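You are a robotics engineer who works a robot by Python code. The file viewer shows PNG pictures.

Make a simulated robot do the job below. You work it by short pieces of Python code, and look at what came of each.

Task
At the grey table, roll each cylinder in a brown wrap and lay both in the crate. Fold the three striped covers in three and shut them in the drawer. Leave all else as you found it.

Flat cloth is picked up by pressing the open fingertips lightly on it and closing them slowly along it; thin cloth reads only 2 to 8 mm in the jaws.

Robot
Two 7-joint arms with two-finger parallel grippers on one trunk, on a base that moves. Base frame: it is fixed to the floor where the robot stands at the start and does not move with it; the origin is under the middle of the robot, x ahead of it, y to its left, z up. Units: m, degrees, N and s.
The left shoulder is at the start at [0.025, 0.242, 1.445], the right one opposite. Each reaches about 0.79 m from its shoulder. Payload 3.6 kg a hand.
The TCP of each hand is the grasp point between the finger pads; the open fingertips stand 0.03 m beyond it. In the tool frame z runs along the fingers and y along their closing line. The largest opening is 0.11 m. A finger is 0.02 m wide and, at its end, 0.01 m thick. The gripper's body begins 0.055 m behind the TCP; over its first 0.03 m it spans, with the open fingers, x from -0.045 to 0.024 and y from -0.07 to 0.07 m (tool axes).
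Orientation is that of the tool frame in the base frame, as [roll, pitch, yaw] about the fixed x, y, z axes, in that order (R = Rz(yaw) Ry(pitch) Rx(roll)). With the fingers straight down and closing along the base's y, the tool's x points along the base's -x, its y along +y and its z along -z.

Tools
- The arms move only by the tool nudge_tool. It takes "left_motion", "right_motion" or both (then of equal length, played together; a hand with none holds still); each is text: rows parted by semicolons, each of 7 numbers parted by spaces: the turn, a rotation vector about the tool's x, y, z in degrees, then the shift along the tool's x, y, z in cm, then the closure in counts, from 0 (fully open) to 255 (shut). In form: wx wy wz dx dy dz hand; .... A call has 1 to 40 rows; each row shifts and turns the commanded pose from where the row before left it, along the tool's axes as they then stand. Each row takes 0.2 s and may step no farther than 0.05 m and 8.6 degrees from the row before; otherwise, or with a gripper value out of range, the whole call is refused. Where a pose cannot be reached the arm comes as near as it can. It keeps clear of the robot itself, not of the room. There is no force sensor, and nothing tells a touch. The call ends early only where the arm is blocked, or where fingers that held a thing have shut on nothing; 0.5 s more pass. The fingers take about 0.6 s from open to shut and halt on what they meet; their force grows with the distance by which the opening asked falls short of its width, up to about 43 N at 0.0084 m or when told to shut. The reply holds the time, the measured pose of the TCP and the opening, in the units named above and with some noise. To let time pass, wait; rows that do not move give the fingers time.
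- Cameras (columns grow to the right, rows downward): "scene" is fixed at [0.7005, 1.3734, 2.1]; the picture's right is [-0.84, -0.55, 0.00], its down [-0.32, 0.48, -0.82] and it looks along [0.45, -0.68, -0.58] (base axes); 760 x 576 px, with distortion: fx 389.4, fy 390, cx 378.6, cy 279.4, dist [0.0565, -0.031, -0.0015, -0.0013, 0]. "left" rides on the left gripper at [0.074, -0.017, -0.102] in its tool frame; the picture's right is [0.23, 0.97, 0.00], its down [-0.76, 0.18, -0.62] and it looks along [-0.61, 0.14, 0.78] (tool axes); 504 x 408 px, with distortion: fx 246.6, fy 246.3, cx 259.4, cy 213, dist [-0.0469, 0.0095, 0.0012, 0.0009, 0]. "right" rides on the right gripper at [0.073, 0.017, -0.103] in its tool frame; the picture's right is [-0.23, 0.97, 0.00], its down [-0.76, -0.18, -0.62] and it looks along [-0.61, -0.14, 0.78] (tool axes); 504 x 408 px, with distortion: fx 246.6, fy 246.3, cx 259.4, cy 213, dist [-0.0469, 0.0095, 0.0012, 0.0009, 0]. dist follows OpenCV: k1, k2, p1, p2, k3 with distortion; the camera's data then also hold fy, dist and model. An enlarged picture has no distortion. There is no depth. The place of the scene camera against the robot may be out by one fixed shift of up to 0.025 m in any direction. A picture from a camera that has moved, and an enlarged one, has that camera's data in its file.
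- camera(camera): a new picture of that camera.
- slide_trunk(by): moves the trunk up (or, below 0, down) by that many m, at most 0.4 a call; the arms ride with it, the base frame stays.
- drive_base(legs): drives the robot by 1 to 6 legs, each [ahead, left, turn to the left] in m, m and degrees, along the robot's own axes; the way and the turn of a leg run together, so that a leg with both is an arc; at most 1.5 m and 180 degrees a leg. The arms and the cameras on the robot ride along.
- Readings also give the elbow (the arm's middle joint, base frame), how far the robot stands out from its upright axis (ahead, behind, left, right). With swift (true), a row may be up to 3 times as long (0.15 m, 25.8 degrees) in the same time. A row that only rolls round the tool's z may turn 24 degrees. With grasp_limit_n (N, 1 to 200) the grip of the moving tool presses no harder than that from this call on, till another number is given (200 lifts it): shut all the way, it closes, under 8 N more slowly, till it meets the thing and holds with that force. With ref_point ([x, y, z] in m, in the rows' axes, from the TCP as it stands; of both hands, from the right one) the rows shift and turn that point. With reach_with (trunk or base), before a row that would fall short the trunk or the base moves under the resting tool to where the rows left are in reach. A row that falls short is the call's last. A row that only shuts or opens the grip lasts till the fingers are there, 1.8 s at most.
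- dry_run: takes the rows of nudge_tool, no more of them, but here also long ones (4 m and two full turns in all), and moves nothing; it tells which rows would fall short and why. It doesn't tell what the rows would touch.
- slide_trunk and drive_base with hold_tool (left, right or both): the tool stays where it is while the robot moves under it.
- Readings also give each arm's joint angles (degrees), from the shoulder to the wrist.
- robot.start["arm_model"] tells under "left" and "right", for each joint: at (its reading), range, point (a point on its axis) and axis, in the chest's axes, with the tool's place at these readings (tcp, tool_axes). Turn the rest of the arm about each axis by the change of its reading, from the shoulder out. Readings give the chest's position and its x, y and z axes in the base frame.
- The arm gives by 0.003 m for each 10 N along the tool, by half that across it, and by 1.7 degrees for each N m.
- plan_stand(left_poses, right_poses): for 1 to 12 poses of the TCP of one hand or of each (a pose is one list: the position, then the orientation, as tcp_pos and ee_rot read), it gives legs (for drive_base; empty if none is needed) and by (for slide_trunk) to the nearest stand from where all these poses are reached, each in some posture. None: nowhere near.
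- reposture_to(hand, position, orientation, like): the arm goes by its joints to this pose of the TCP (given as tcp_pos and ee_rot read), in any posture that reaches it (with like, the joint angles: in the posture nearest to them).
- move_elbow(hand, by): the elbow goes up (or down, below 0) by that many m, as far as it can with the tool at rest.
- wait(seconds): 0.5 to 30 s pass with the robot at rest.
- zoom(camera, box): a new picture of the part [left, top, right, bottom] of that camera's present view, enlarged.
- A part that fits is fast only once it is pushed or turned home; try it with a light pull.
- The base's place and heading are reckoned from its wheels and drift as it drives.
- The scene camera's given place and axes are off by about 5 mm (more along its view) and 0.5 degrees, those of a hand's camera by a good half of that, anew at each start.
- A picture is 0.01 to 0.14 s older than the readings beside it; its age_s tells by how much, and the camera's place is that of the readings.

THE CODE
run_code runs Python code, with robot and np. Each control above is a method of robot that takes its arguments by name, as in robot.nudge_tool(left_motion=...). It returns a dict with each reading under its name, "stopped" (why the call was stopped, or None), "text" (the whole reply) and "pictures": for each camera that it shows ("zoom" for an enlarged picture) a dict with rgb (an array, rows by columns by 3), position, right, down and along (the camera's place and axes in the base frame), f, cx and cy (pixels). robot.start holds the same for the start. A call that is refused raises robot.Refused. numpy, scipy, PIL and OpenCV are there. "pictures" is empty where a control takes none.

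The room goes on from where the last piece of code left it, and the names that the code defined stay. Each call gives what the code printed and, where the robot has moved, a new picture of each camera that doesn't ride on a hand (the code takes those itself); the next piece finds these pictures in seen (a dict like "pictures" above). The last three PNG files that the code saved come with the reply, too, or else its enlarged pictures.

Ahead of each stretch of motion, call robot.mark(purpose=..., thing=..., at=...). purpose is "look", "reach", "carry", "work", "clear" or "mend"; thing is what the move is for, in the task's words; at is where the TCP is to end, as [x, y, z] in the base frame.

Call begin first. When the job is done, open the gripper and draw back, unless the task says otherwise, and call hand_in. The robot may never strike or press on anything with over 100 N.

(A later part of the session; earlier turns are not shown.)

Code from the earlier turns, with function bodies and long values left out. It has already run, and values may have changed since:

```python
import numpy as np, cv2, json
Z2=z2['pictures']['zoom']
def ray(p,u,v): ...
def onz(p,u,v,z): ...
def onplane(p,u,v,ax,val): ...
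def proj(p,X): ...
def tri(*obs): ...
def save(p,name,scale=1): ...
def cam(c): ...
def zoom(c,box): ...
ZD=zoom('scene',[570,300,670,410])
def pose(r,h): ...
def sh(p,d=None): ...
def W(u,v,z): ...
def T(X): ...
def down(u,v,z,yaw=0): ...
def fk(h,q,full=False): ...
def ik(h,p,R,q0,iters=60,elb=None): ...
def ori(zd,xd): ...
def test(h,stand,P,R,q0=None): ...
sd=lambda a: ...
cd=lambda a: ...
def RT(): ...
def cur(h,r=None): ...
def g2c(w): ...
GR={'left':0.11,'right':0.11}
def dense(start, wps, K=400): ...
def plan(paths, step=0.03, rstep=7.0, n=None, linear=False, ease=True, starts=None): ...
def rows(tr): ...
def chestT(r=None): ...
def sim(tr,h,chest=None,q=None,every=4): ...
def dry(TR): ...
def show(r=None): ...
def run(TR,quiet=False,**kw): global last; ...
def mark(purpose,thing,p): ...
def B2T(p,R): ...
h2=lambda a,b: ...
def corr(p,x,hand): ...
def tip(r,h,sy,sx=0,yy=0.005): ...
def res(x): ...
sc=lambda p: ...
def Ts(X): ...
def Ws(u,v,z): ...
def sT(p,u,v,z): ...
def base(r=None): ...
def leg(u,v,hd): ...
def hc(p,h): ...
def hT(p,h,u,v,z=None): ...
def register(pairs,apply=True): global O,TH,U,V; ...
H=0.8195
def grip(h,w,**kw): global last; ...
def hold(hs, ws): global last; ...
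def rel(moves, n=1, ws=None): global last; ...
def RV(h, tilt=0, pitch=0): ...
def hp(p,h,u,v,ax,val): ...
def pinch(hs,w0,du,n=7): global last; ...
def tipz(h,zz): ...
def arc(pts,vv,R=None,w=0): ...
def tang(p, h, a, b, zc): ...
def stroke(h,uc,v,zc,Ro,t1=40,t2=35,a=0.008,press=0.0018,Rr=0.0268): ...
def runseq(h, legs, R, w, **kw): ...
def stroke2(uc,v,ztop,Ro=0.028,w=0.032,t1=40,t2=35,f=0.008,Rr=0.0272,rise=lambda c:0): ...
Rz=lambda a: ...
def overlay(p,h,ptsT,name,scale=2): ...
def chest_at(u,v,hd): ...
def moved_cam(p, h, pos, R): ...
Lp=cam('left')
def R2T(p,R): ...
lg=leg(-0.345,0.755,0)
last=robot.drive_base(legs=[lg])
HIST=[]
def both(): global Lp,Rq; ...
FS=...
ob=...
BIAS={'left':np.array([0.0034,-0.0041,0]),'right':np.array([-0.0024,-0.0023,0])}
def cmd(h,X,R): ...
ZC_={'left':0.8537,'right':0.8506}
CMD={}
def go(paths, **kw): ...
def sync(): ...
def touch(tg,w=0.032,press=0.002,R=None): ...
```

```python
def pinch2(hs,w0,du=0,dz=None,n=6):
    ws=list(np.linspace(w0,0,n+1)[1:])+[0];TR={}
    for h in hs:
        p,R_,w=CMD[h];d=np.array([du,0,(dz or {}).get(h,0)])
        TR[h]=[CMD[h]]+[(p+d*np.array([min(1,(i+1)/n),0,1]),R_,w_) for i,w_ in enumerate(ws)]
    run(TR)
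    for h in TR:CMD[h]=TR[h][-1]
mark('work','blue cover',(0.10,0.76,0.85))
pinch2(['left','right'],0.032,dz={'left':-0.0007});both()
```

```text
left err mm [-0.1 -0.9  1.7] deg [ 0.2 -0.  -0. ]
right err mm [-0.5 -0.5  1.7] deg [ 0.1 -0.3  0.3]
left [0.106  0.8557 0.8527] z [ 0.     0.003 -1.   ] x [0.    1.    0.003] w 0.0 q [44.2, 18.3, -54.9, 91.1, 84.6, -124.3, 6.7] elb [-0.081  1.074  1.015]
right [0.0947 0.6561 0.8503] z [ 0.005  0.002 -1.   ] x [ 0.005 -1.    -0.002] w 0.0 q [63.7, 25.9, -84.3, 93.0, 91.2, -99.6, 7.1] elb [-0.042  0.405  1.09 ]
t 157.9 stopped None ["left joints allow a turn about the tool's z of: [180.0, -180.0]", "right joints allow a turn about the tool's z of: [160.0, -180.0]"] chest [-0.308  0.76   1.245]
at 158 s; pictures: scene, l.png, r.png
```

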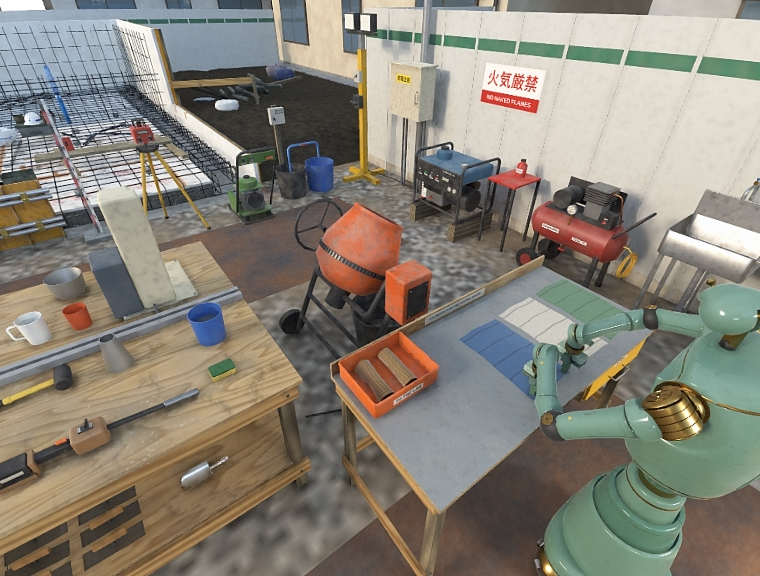

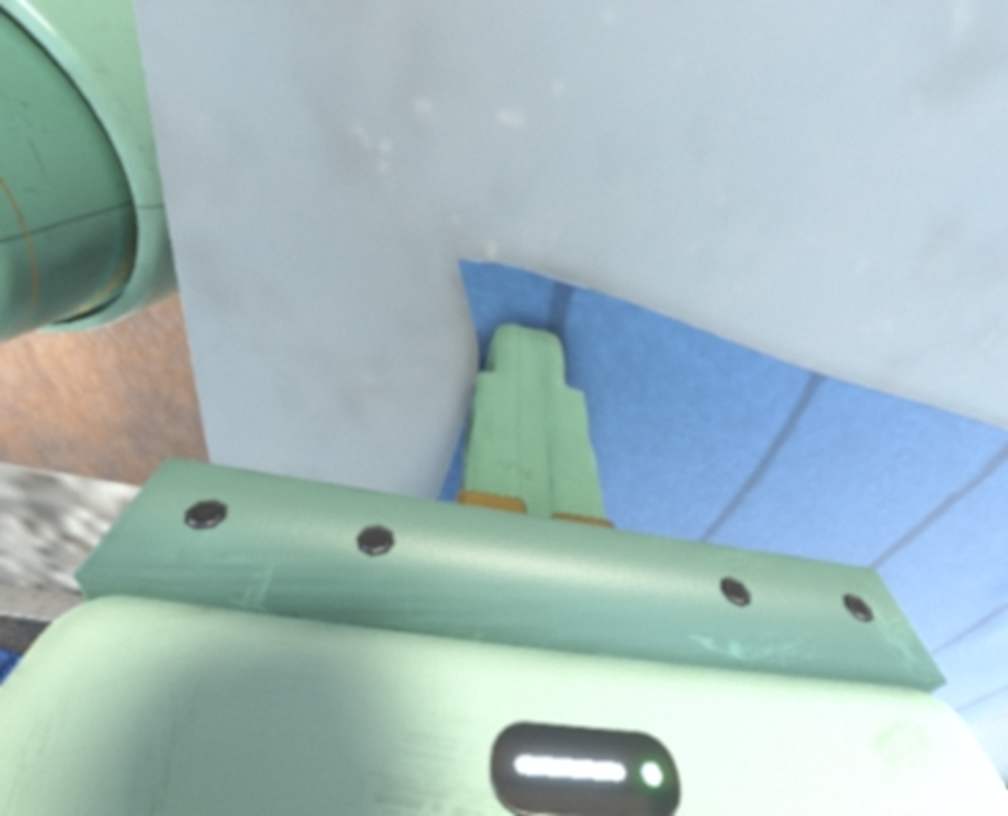

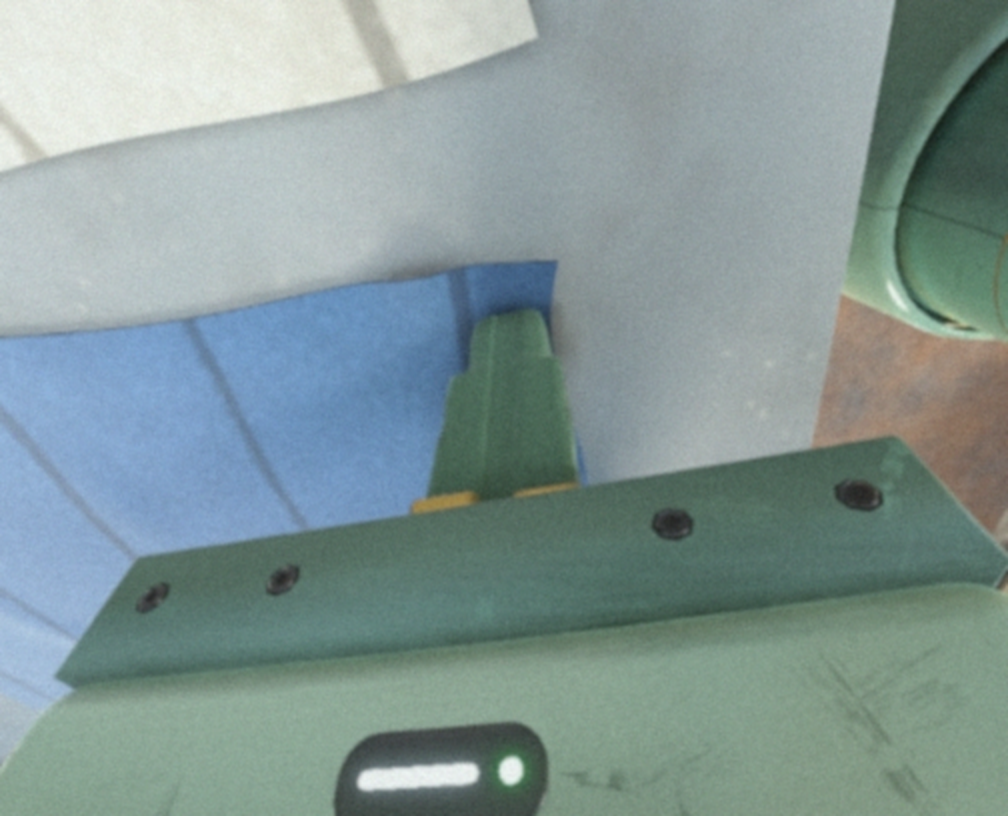

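```python
mark('mend','blue cover',(0.115,0.76,0.85))
paths={}
for h,(u_,v_) in {'left':(0.082+0.008+0.025,0.860),'right':(0.078+0.008+0.025,0.659)}.items():
    p0=CMD[h][0];p=cmd(h,[u_,v_,(0.8527 if h=='left' else 0.8503)-0.0022],RV(h))
    paths[h]=[CMD[h],(p0+[0,0,0.009],RV(h),0),((p0+p)/2+[0,0,0.011],RV(h),0.03),(p+[0,0,0.010],RV(h),0.05),(p+[0,0,0.005],RV(h),0.05),(p,RV(h),0.05)]
run(paths)
for h in paths:CMD[h]=paths[h][-1]
both()
```

```text
left err mm [-0.3 -0.9  2.1] deg [ 0.2 -0.2 -0. ]
right err mm [-0.3 -0.5  2.2] deg [0.2 0.  0.2]
left [0.1188 0.8557 0.8526] z [ 0.003  0.003 -1.   ] x [0.    1.    0.003] w 0.0496 q [45.4, 17.3, -54.4, 88.0, 83.7, -123.0, 4.2] elb [-0.076  1.069  1.019]
right [0.1084 0.6561 0.8503] z [-0.     0.003 -1.   ] x [ 0.003 -1.    -0.003] w 0.0505 q [64.1, 24.6, -83.5, 89.3, 91.9, -99.3, 4.4] elb [-0.038  0.412  1.091]
t 159.7 stopped None ["left joints allow a turn about the tool's z of: [170.0, -190.0]", "right joints allow a turn about the tool's z of: [160.0, -170.0]"] chest [-0.307  0.76   1.245]
at 160 s; pictures: scene, l.png, r.png
```

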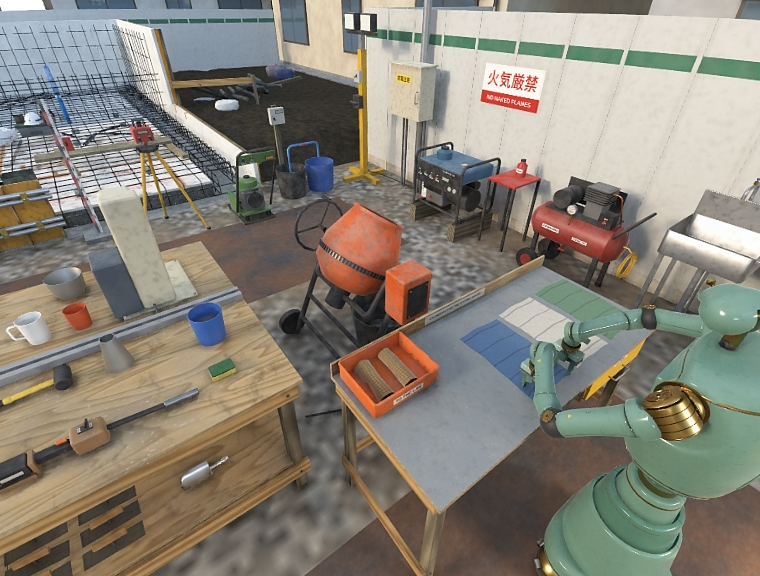

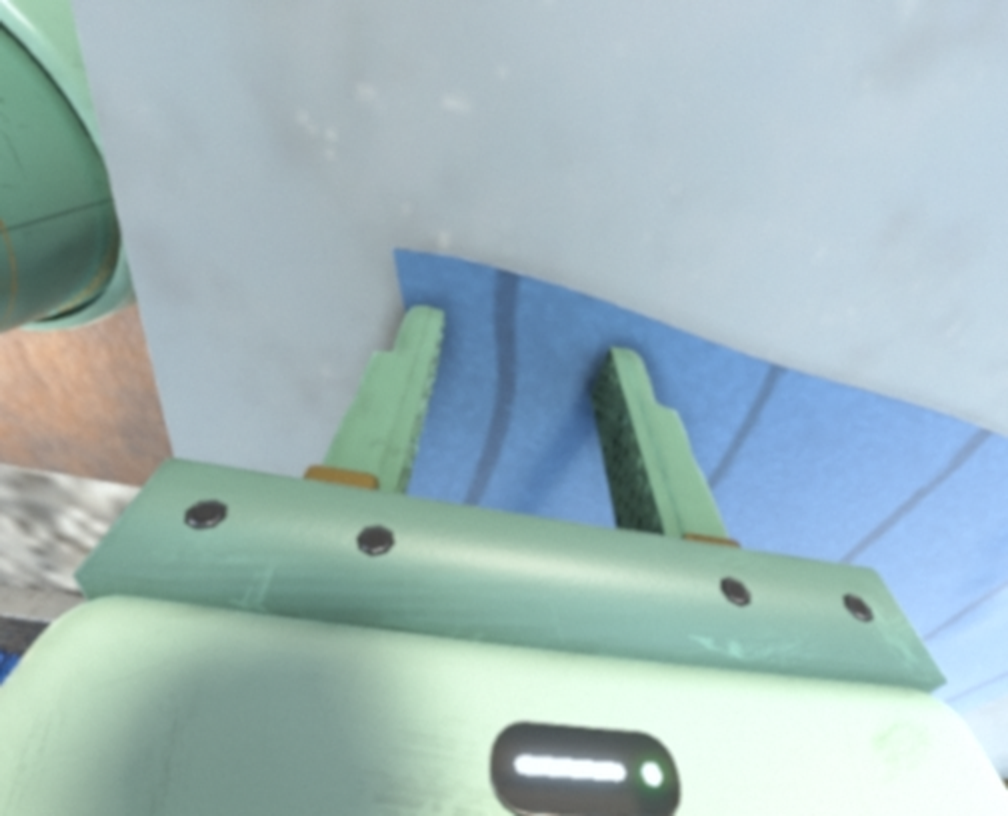

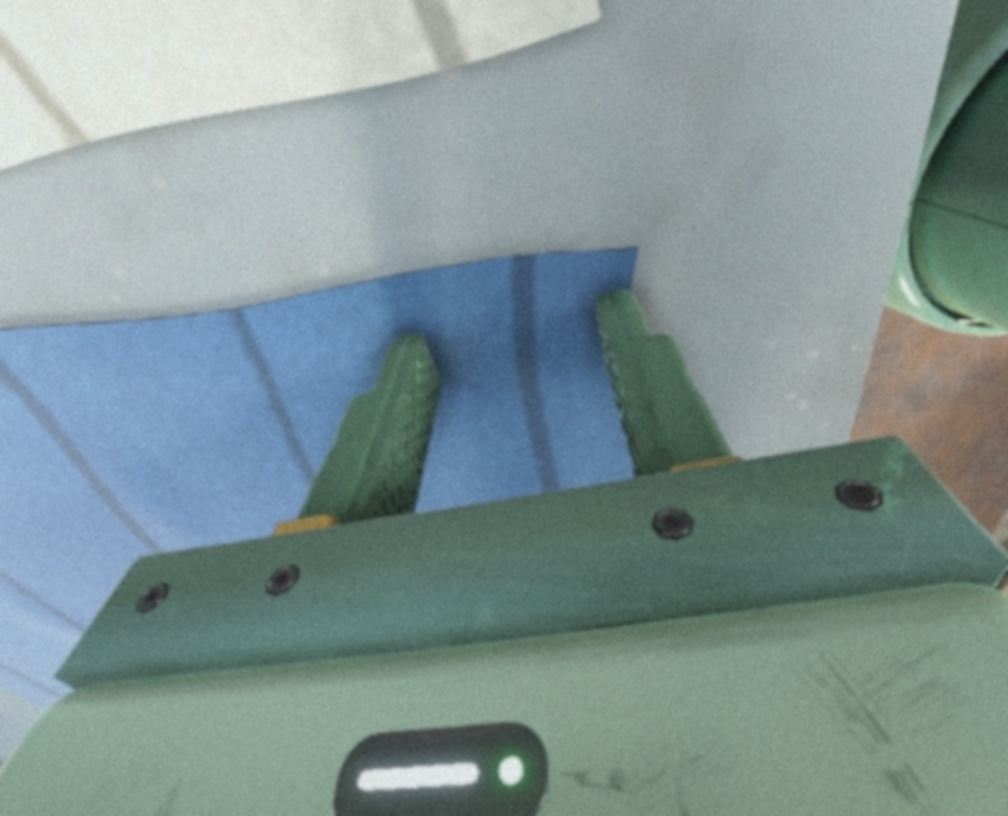

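```python
mark('work','blue cover',(0.113,0.76,0.85))
pinch2(['left','right'],0.05,n=10);both()
```

```text
left err mm [-0.3 -1.4  2.1] deg [-0.  -0.2 -0.1]
right err mm [-0.4  0.5  2.2] deg [ 0.3 -0.3  0.1]
left [0.1188 0.8552 0.8526] z [ 0.003 -0.    -1.   ] x [0.002 1.    0.   ] w 0.0022 q [45.4, 17.3, -54.5, 88.0, 83.7, -122.8, 4.1] elb [-0.076  1.069  1.019]
right [0.1083 0.6571 0.8503] z [ 0.005  0.005 -1.   ] x [ 0.001 -1.    -0.005] w 0.0025 q [64.1, 24.6, -83.5, 89.6, 91.5, -99.1, 4.7] elb [-0.039  0.411  1.09 ]
t 163.9 stopped None ["left joints allow a turn about the tool's z of: [170.0, -190.0]", "right joints allow a turn about the tool's z of: [160.0, -170.0]"] chest [-0.307  0.76   1.245]
at 164 s; pictures: scene, l.png, r.png
```

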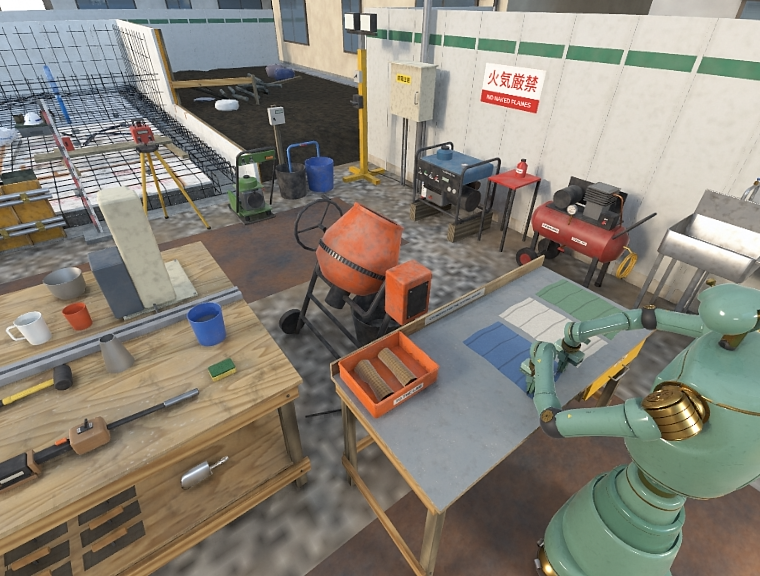

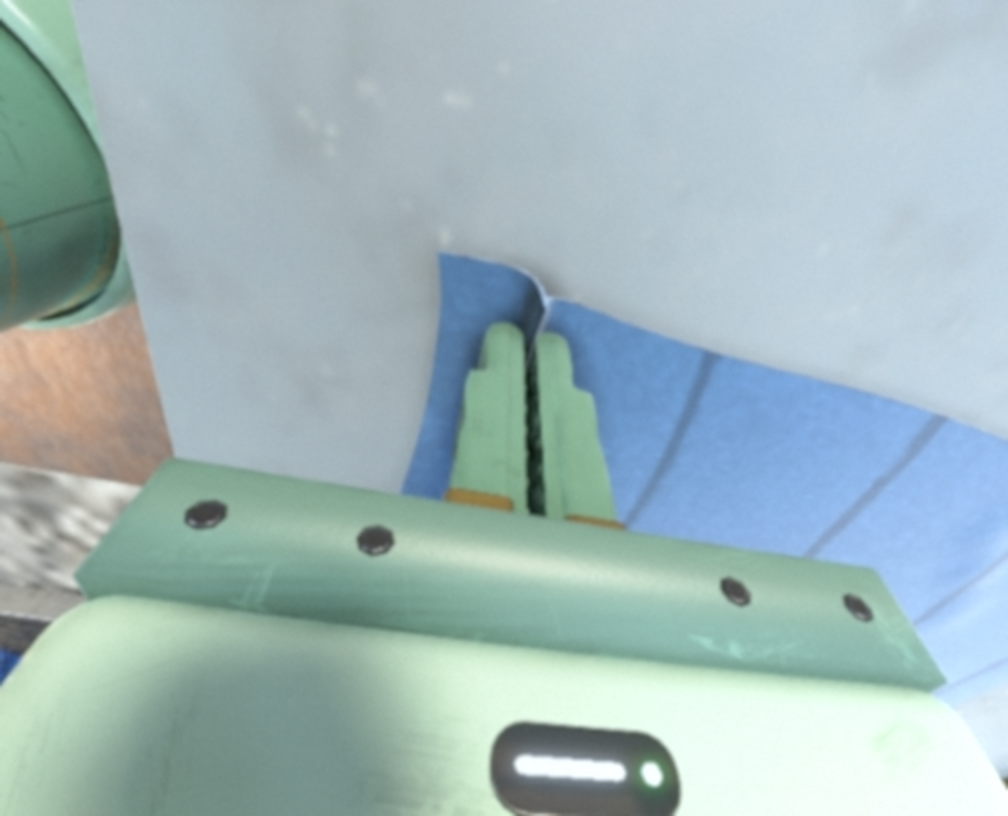

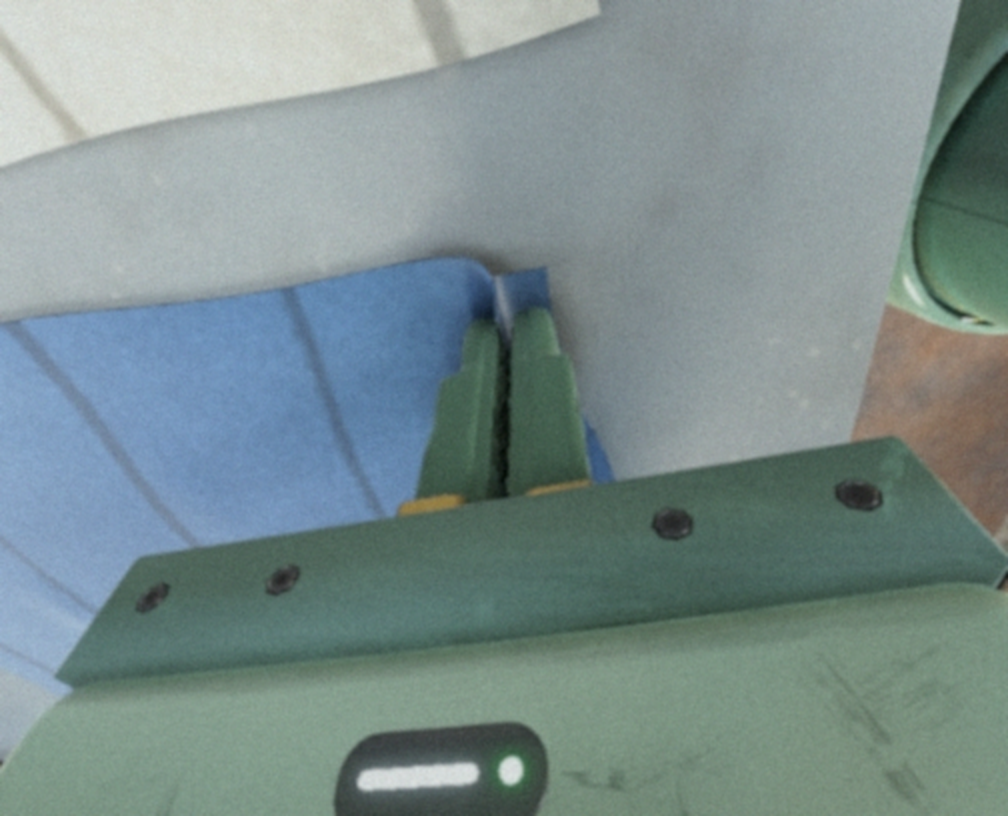

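```python
def seenpos(h):
    p,R_=cur(h);return p+R_@BIAS[h]
L_,R_,_=HIST[0]
print('stripe2 from edge',hT(L_,'l',*h2(742,280),H+.001)[0]-0.080,hT(R_,'r',*h2(302,234),H+.001)[0]-0.074)
print('stripe2 now',hT(Lp,'l',*h2(695,405),H+.001)-seenpos('left'),hT(Rq,'r',*h2(305,340),H+.001)-seenpos('right'))
ZC_={'left':0.8526,'right':0.8503}
def tipP(h,u_,v_,z_,pitch=0,w=0):
    # pose with the fingertips' centre at (u,v, z above the table), as the cameras see it
    R_=RV(h,0,pitch);tipw=np.array([u_,v_,ZC_[h]-0.03-0.0015+z_])
    return (cmd(h,tipw-0.03*R_[:,2],R_),R_,w)
VV={'left':seenpos('left')[1],'right':seenpos('right')[1]};print(VV)
def two(ptsl,du={'left':0,'right':0},**kw):
    return go({h:[tipP(h,a[0]+du[h],VV[h],*a[1:]) for a in ptsl] for h in VV},**kw)
mark('work','blue cover',(-0.035,0.76,1.02))
two([(0.095,0.03),(0.03,0.11),(-0.035,0.17)],step=0.022)
both();Zs=zoom('scene',[470,310,640,440]);save(Zs,'z.png')
```

```text
stripe2 from edge 0.1210491871105727 0.11932734990491912
stripe2 now [ 0.0594 -0.0048 -0.0321] [ 0.0613 -0.0162 -0.0298]
{'left': np.float64(0.8586119775151203), 'right': np.float64(0.6595484101958577)}
left err mm [-1.1 -0.7  0.9] deg [-0.2 -0.1 -0.2]
right err mm [-1.  -1.   0.7] deg [ 0.3 -0.2 -0. ]
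left [-0.032   0.8545  1.022 ] z [ 0.002 -0.003 -1.   ] x [ 0.004  1.    -0.003] w 0.0022 q [70.8, 30.6, -72.1, 133.2, 128.8, -137.2, 59.7] elb [-0.022  1.133  1.131]
right [-0.0383  0.6562  1.0195] z [ 0.003  0.005 -1.   ] x [-0.    -1.    -0.005] w 0.0025 q [86.6, 33.5, -88.4, 134.2, 119.1, -113.2, 46.8] elb [-0.02   0.367  1.199]
t 166.9 stopped None ["left joints allow a turn about the tool's z of: [250.0, -130.0]", "right joints allow a turn about the tool's z of: [140.0, -250.0]"] chest [-0.307  0.76   1.244]
at 167 s; pictures: scene, l.png, r.png, z.png
```

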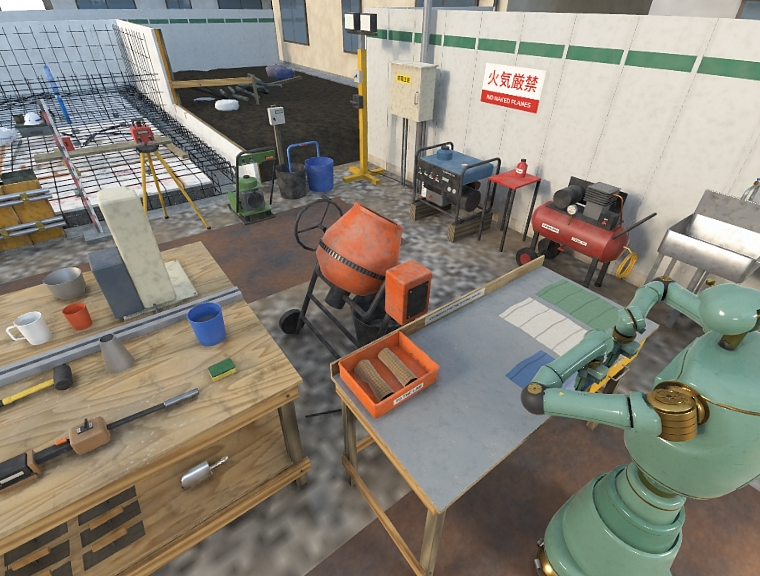

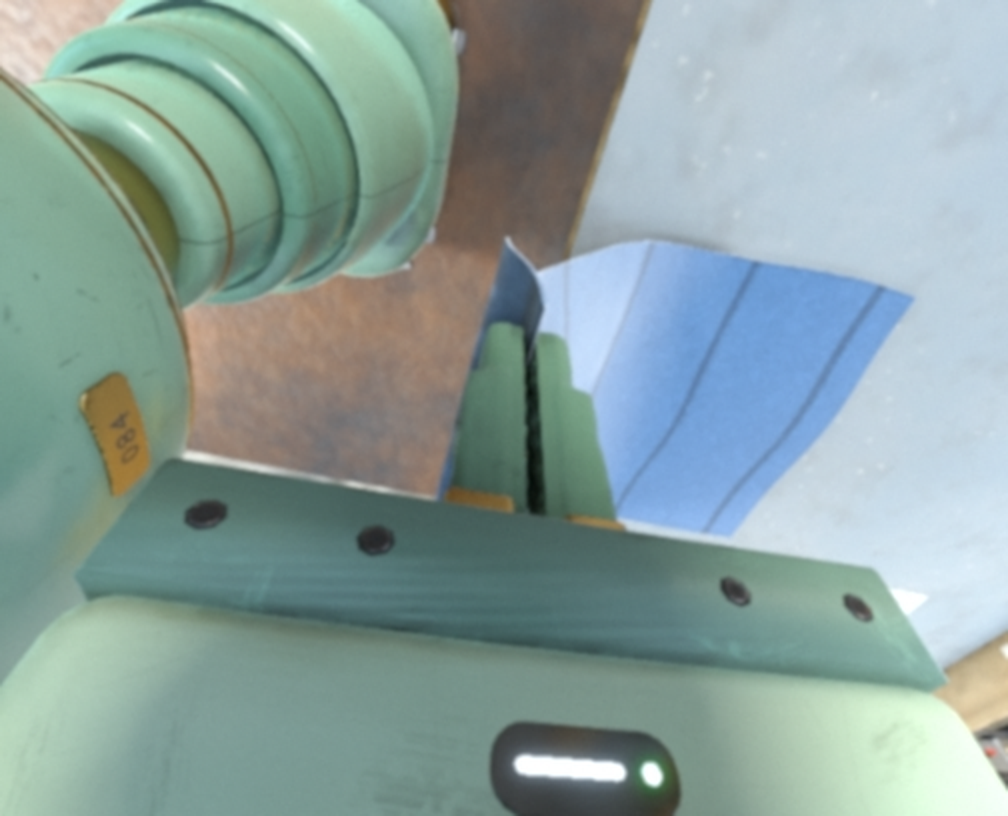

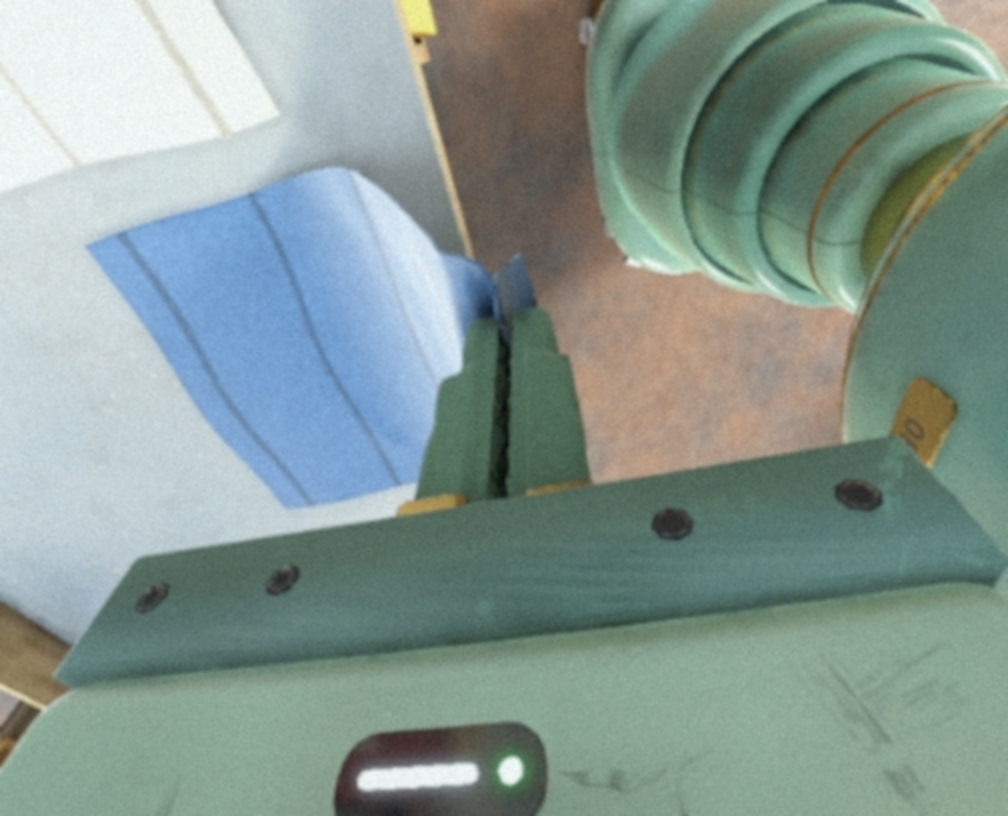

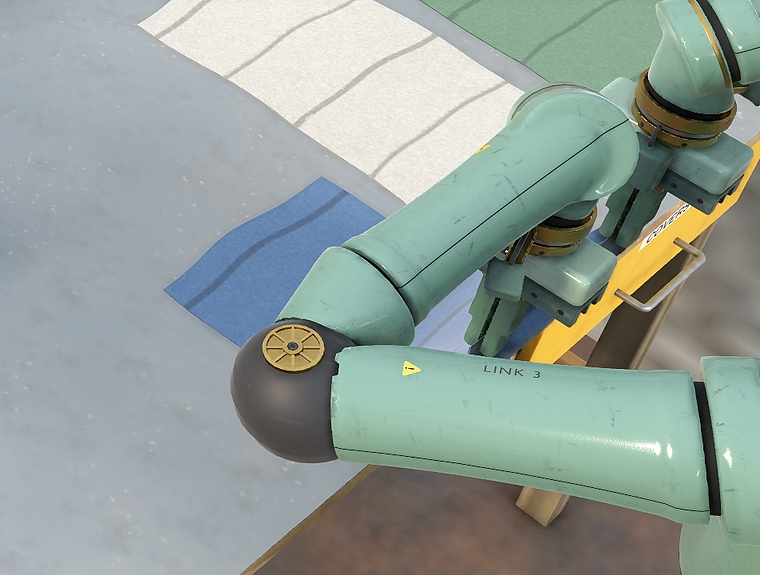

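```python
print('far L',hT(Lp,'l',*h2(914,298),H+.001),sT(Zs,163,290,H+.001),'far R',hT(Rq,'r',*h2(86,246),H+.001),sT(Zs,323,177,H+.001),'mid',sT(Zs,235,228,H+.001))
```

```text
far L [0.2256 0.8632 0.8205] [0.2276 0.8717 0.8205] far R [0.2303 0.6194 0.8205] [0.2284 0.621  0.8205] mid [0.2372 0.7512 0.8205]
at 167 s; pictures: none, as the robot has not moved
```

```python
mark('work','blue cover',(0.018,0.76,0.857))
two([(-0.047,0.12),(-0.04,0.075),(-0.012,0.035),(0.018,0.007)],step=0.018)
both();save(zoom('scene',[490,330,630,440]),'z.png')
```

```text
left err mm [-1.3 -1.1  1.4] deg [-0.2  0.2 -0. ]
right err mm [-1.  -0.3  0.4] deg [ 0.2 -0.1 -0. ]
left [0.0208 0.8541 0.8595] z [-0.003 -0.003 -1.   ] x [ 0.     1.    -0.003] w 0.0025 q [39.7, 25.5, -61.6, 110.5, 88.8, -128.3, 23.1] elb [-0.108  1.11   1.008]
right [0.0147 0.6568 0.8562] z [ 0.002  0.003 -1.   ] x [-0.    -1.    -0.003] w 0.0025 q [62.5, 31.1, -89.7, 111.0, 88.9, -101.9, 22.3] elb [-0.056  0.379  1.089]
t 170.4 stopped None ["left joints allow a turn about the tool's z of: [190.0, -160.0]", "right joints allow a turn about the tool's z of: [150.0, -190.0]"] chest [-0.307  0.76   1.245]
at 170 s; pictures: scene, l.png, r.png, z.png
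```

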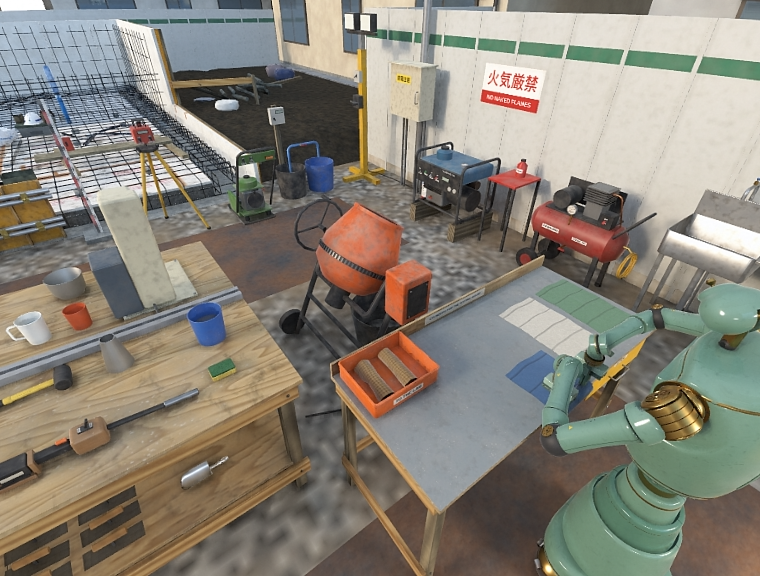

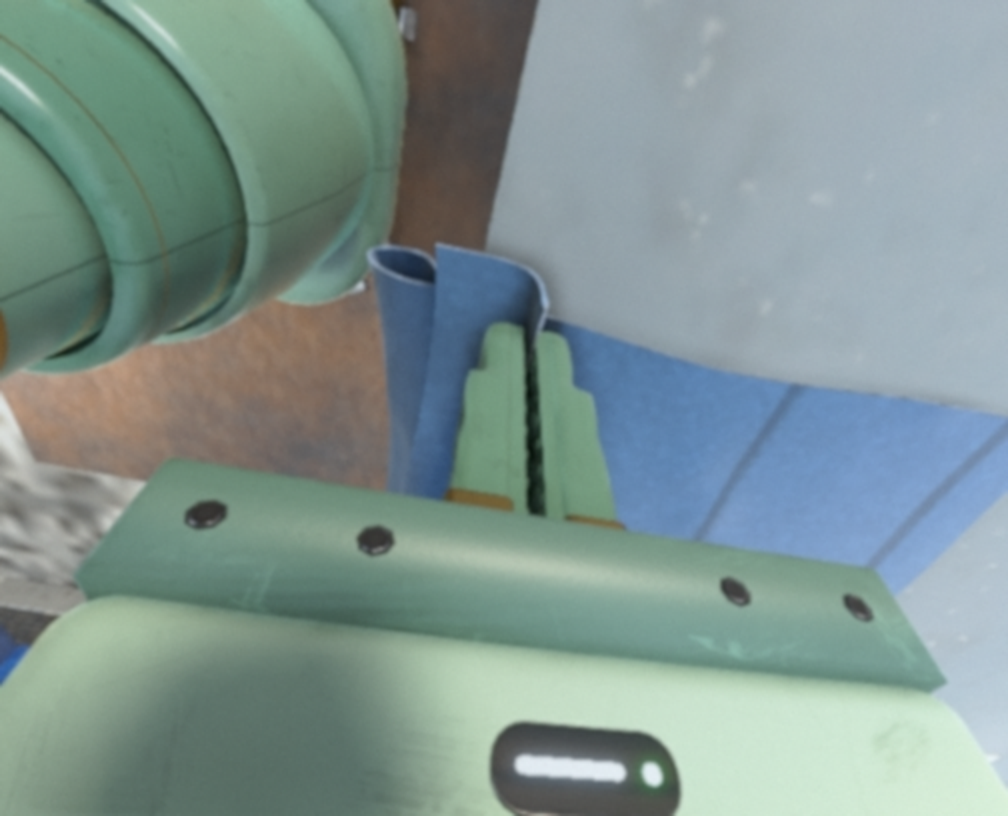

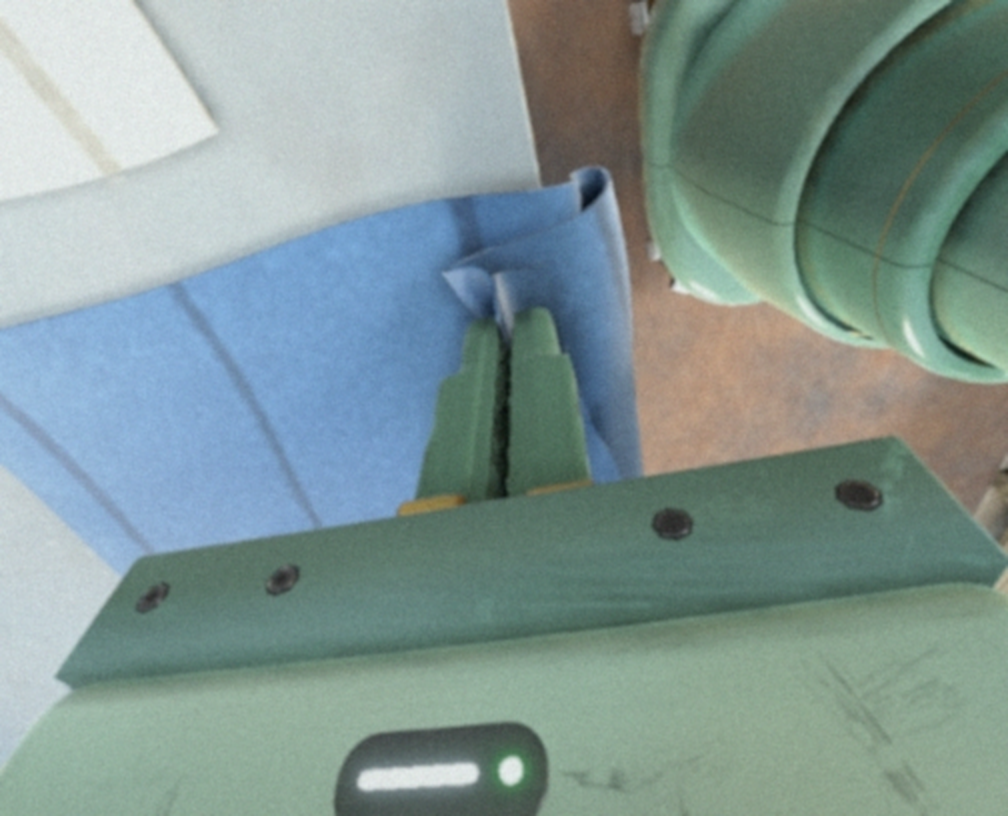

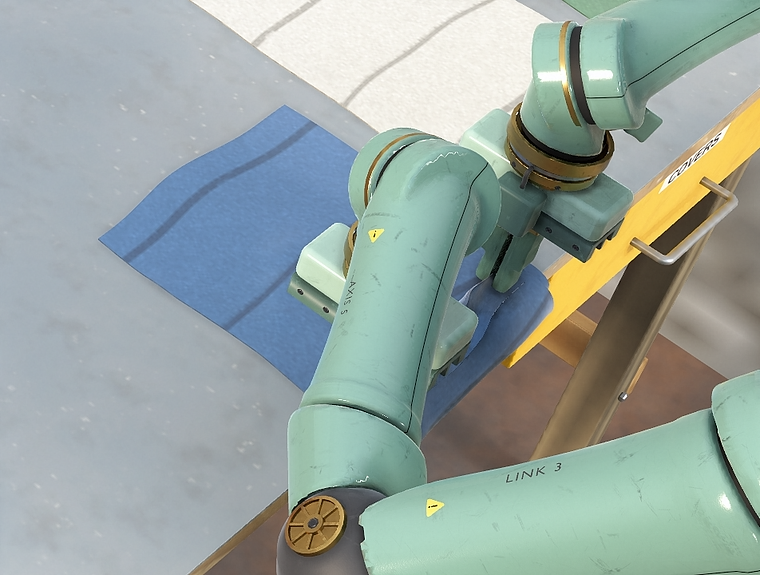

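```python
def seq(ptsl,du={'left':0,'right':0},**kw):
    TR={h:[CMD[h]]+[tipP(h,a[0]+du[h],VV[h],*a[1:]) for a in ptsl] for h in VV}
    run(TR,**kw)
    for h in TR:CMD[h]=TR[h][-1]
mark('work','blue cover',(0.095,0.76,0.856))
seq([(0.024,0.006,0,0.012),(0.032,0.005,0,0.026),(0.042,0.005,0,0.04),(0.054,0.005,0,0.05),(0.066,0.005,0,0.05),(0.078,0.005,0,0.05),(0.09,0.005,0,0.05),(0.10,0.006,0,0.05)])
both();save(zoom('scene',[490,330,630,440]),'z.png')
```

```text
left err mm [-0.3 -0.9  0.2] deg [ 0.   0.1 -0.1]
right err mm [ 0.5 -0.5 -0.1] deg [ 0.1  0.2 -0.1]
left [0.1038 0.8543 0.8573] z [-0.002  0.    -1.   ] x [0.002 1.    0.   ] w 0.0505 q [46.1, 19.6, -57.5, 92.1, 86.5, -123.2, 8.2] elb [-0.076  1.08   1.023]
right [0.0982 0.6566 0.8547] z [-0.003  0.002 -1.   ] x [-0.002 -1.    -0.002] w 0.0505 q [65.2, 25.7, -85.3, 92.4, 92.7, -99.3, 7.2] elb [-0.038  0.406  1.096]
t 172.5 stopped None ["left joints allow a turn about the tool's z of: [180.0, -160.0]", "right joints allow a turn about the tool's z of: [160.0, -180.0]"] chest [-0.307  0.76   1.245]
at 173 s; pictures: scene, l.png, r.png, z.png
```

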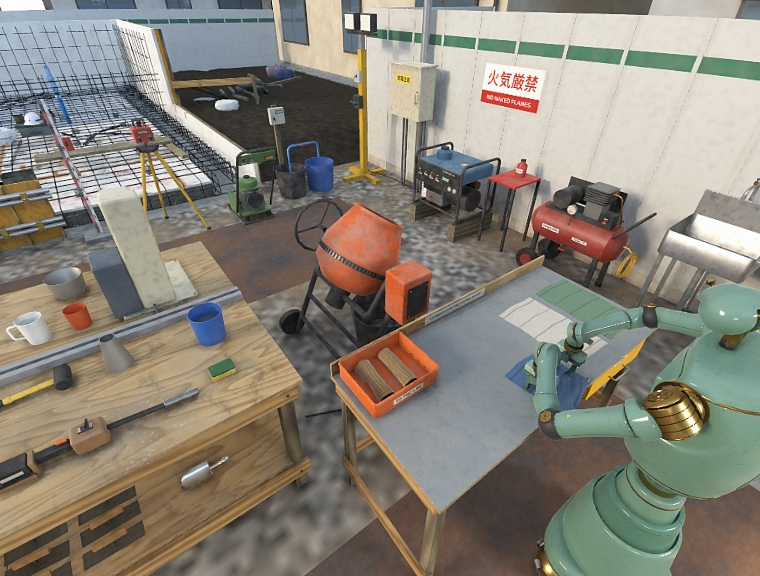

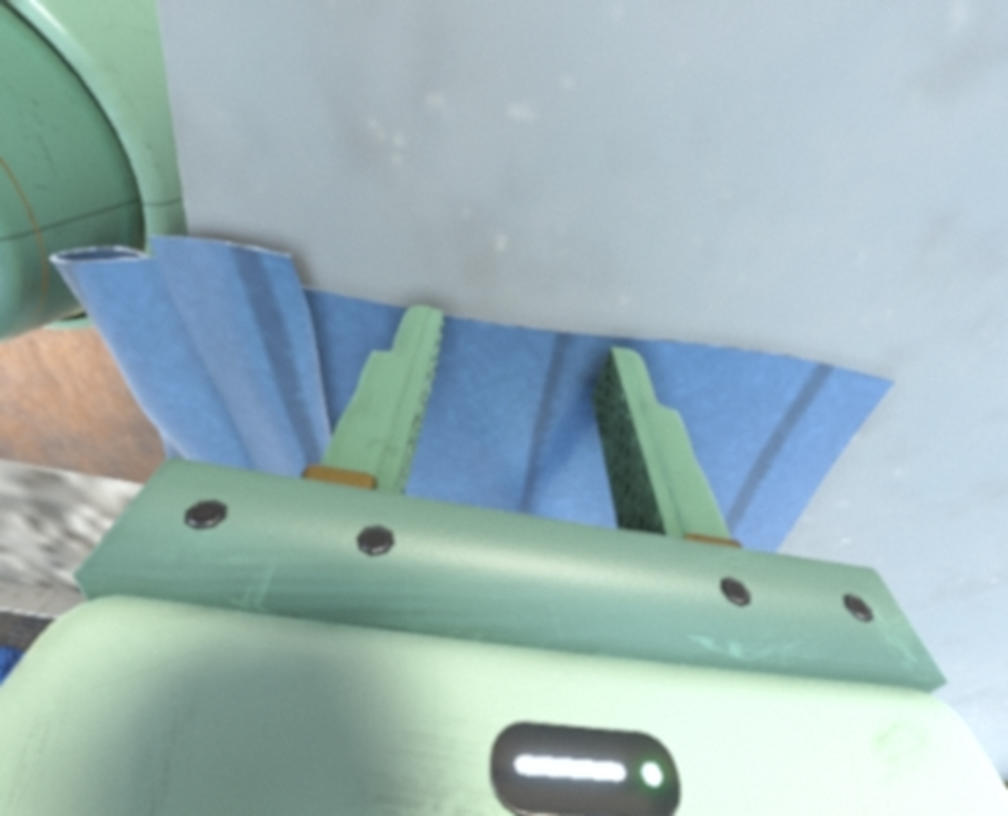

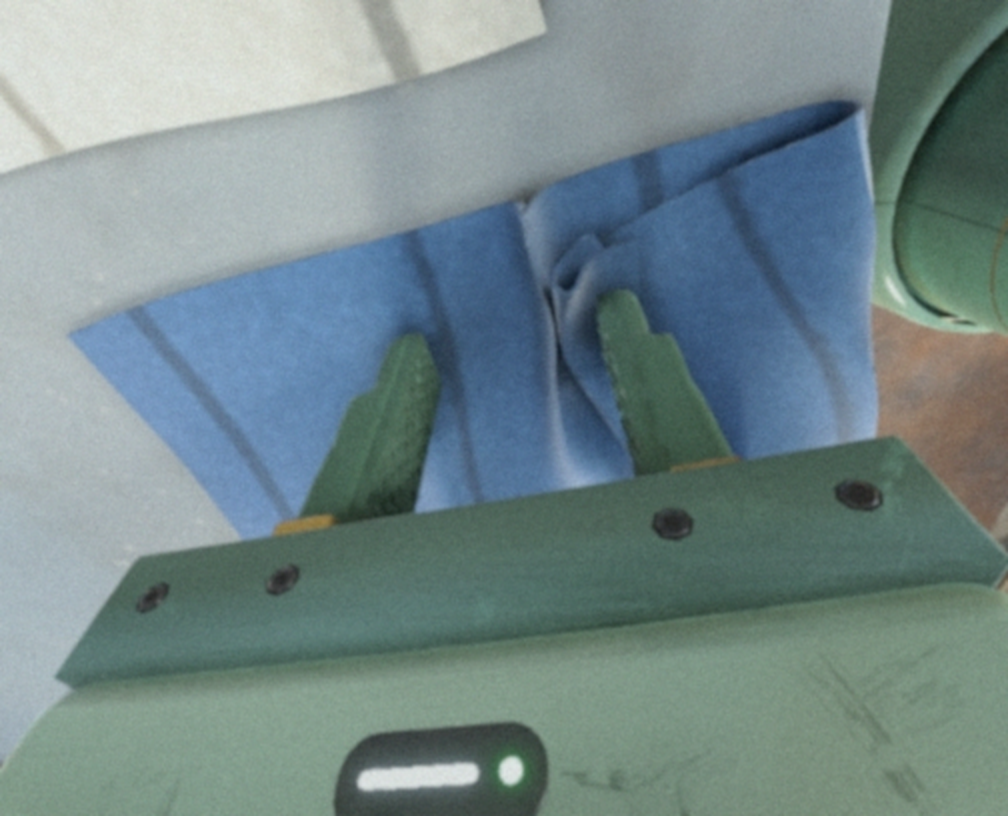

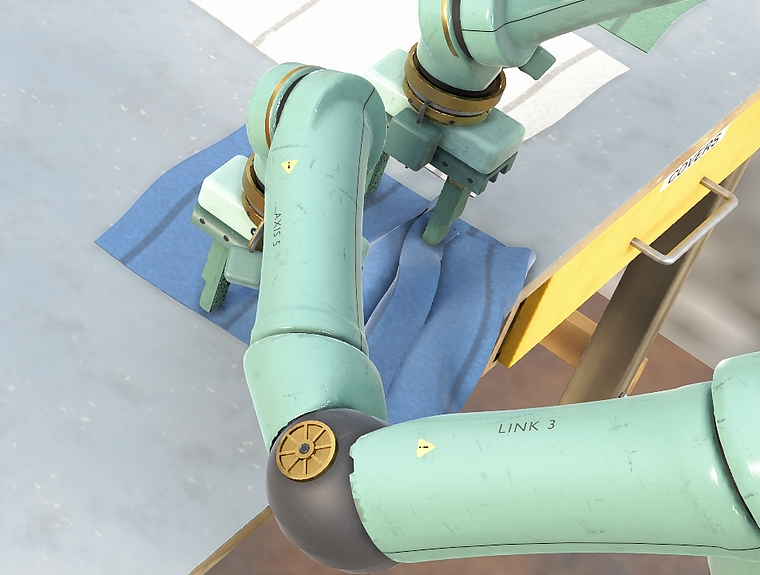

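```python
print('L: s4',hT(Lp,'l',*h2(560,335),H+.001),'s5',hT(Lp,'l',*h2(827,366),H+.001),'far',hT(Lp,'l',*h2(893,381),H+.001),'crease',hT(Lp,'l',*h2(292,256),H+.006))
print('R: s4',hT(Rq,'r',*h2(410,232),H+.001),'s3',hT(Rq,'r',*h2(645,155),H+.001),'far',hT(Rq,'r',*h2(70,333),H+.001),'crease',hT(Rq,'r',*h2(553,280),H+.008))
mark('mend','blue cover',(0.06,0.66,0.855))
go({'right':[tipP('right',0.092,VV['right'],0.0045,0,0.05),tipP('right',0.058,VV['right'],0.0045,0,0.05)]},step=0.012,ease=False)
both()
```

```text
L: s4 [0.1098 0.8652 0.8205] s5 [0.1966 0.8748 0.8205] far [0.2218 0.875  0.8205] crease [0.0319 0.8744 0.8255]
R: s4 [0.1187 0.6208 0.8205] s3 [0.0546 0.6165 0.8205] far [0.2359 0.6232 0.8205] crease [0.0832 0.6406 0.8275]
right err mm [-0.6 -1.3  0. ] deg [ 0.1  0.1 -0.1]
left [0.1035 0.8544 0.8572] z [-0.002  0.    -1.   ] x [0.002 1.    0.   ] w 0.0505 q [46.0, 19.6, -57.5, 92.2, 86.5, -123.1, 8.2] elb [-0.076  1.081  1.023]
right [0.0551 0.6558 0.8533] z [-0.002  0.002 -1.   ] x [-0.002 -1.    -0.002] w 0.0505 q [63.8, 28.9, -87.7, 102.3, 90.7, -100.1, 14.8] elb [-0.048  0.389  1.092]
t 174.0 stopped None ["right joints allow a turn about the tool's z of: [150.0, -180.0]"] chest [-0.307  0.76   1.245]
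at 174 s; pictures: scene, l.png, r.png
```

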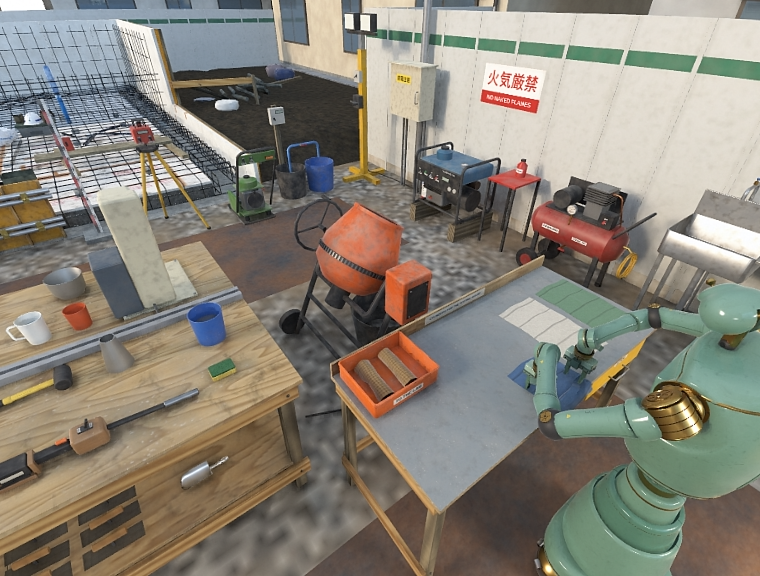

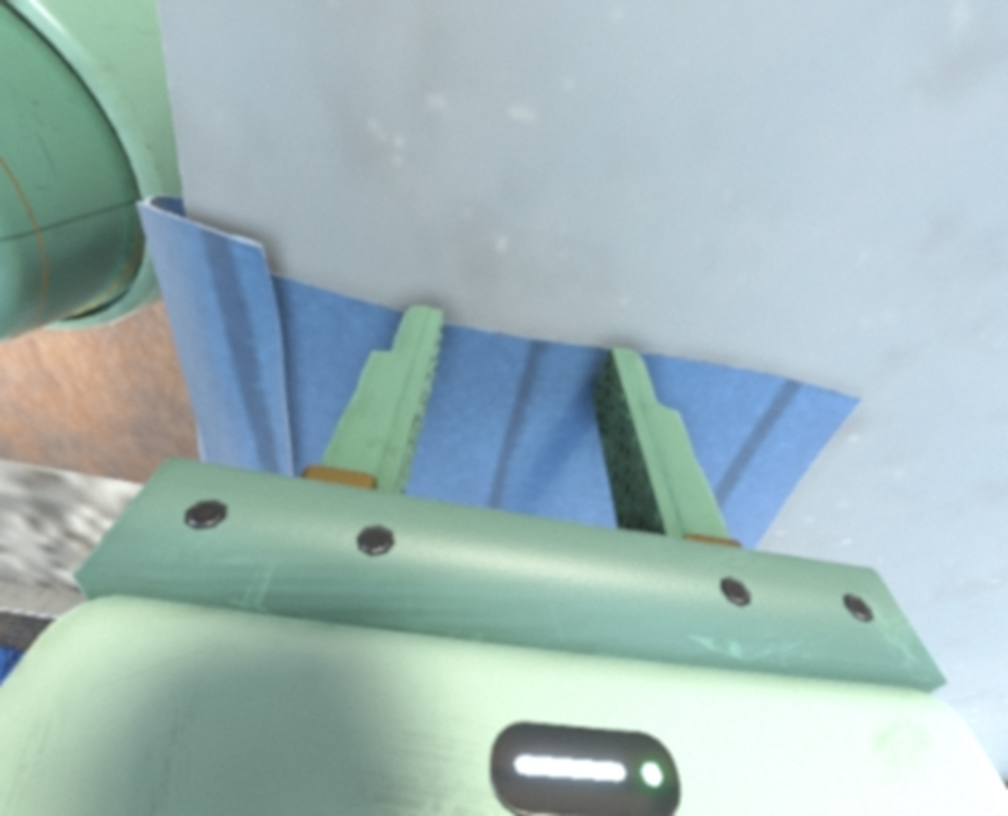

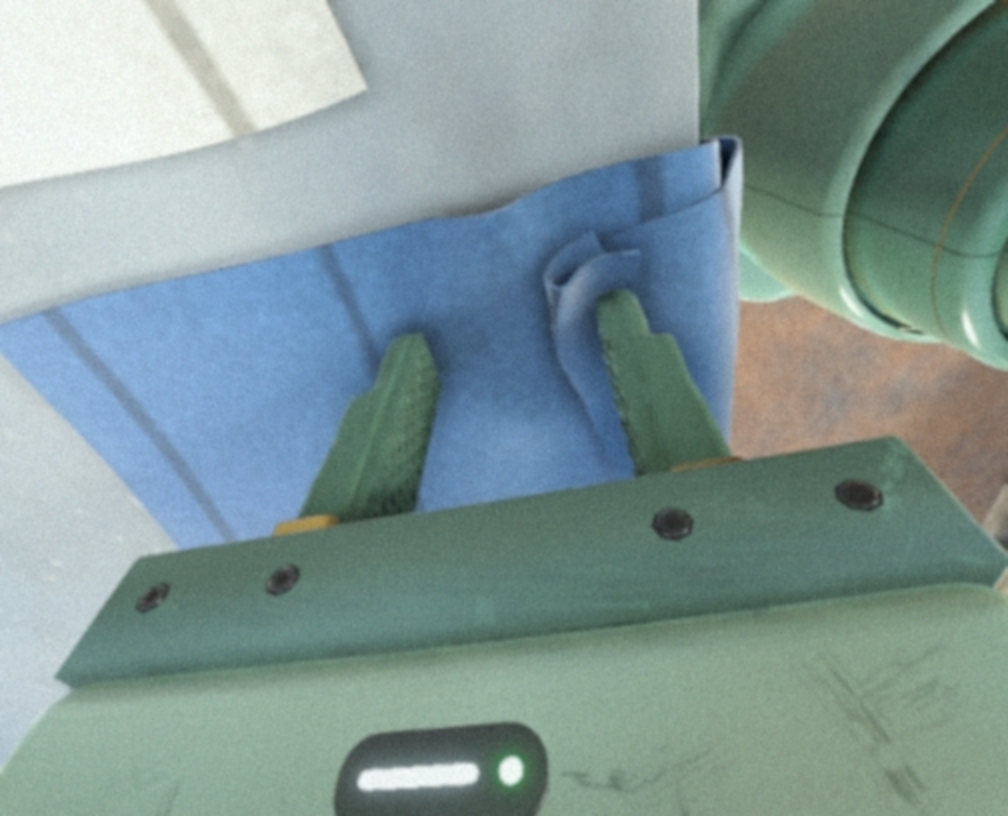

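```python
s4l=hT(Lp,'l',*h2(524,385),H+.001);s4r=hT(Rq,'r',*h2(350,305),H+.001)
el=hT(Lp,'l',*h2(470,330),H+.001);er=hT(Rq,'r',*h2(400,225),H+.001)
print(s4l,s4r,el,er,'far',hT(Lp,'l',*h2(860,399),H+.001))
ul=s4l[0]-0.021;vl=el[1]-0.025
mark('mend','blue cover',(ul,vl,0.851))
go({'left':[tipP('left',(ul+0.10)/2,(vl+0.858)/2,0.011,0,0.05),tipP('left',ul,vl,0.007,0,0.05),tipP('left',ul,vl,-0.0007,0,0.05)]},n=5,ease=False)
pinch2(['left'],0.05,n=10);both()
```

```text
[0.103  0.845  0.8205] [0.1013 0.6356 0.8205] [0.0824 0.8608 0.8205] [0.0783 0.6174 0.8205] far [0.2151 0.8662 0.8205]
left err mm [-0.2 -1.   2.4] deg [-0.  -0.1 -0. ]
left [0.0859 0.8314 0.8528] z [ 0.002 -0.    -1.   ] x [0. 1. 0.] w 0.0505 q [44.5, 17.2, -58.8, 93.7, 85.1, -124.4, 12.2] elb [-0.081  1.067  1.014]
right [0.0551 0.6559 0.8535] z [-0.002  0.002 -1.   ] x [-0.002 -1.    -0.002] w 0.0505 q [63.9, 28.9, -87.6, 102.4, 90.8, -100.2, 14.9] elb [-0.048  0.389  1.092]
t 175.6 stopped None ["left joints allow a turn about the tool's z of: [180.0, -160.0]"] chest [-0.307  0.76   1.245]
left err mm [-0.1 -1.5  3.2] deg [-0.2 -0.1 -0. ]
left [0.086  0.8309 0.8536] z [ 0.002 -0.003 -1.   ] x [ 0.     1.    -0.003] w 0.0087 q [44.6, 17.2, -58.8, 93.8, 85.2, -124.3, 12.2] elb [-0.08   1.067  1.014]
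right [0.0551 0.6559 0.8535] z [-0.002  0.002 -1.   ] x [-0.002 -1.    -0.002] w 0.0505 q [63.9, 28.9, -87.6, 102.4, 90.8, -100.2, 14.9] elb [-0.048  0.389  1.092]
t 183.8 stopped None ["left joints allow a turn about the tool's z of: [180.0, -160.0]"] chest [-0.307  0.76   1.245]
at 184 s; pictures: scene, l.png, r.png
```

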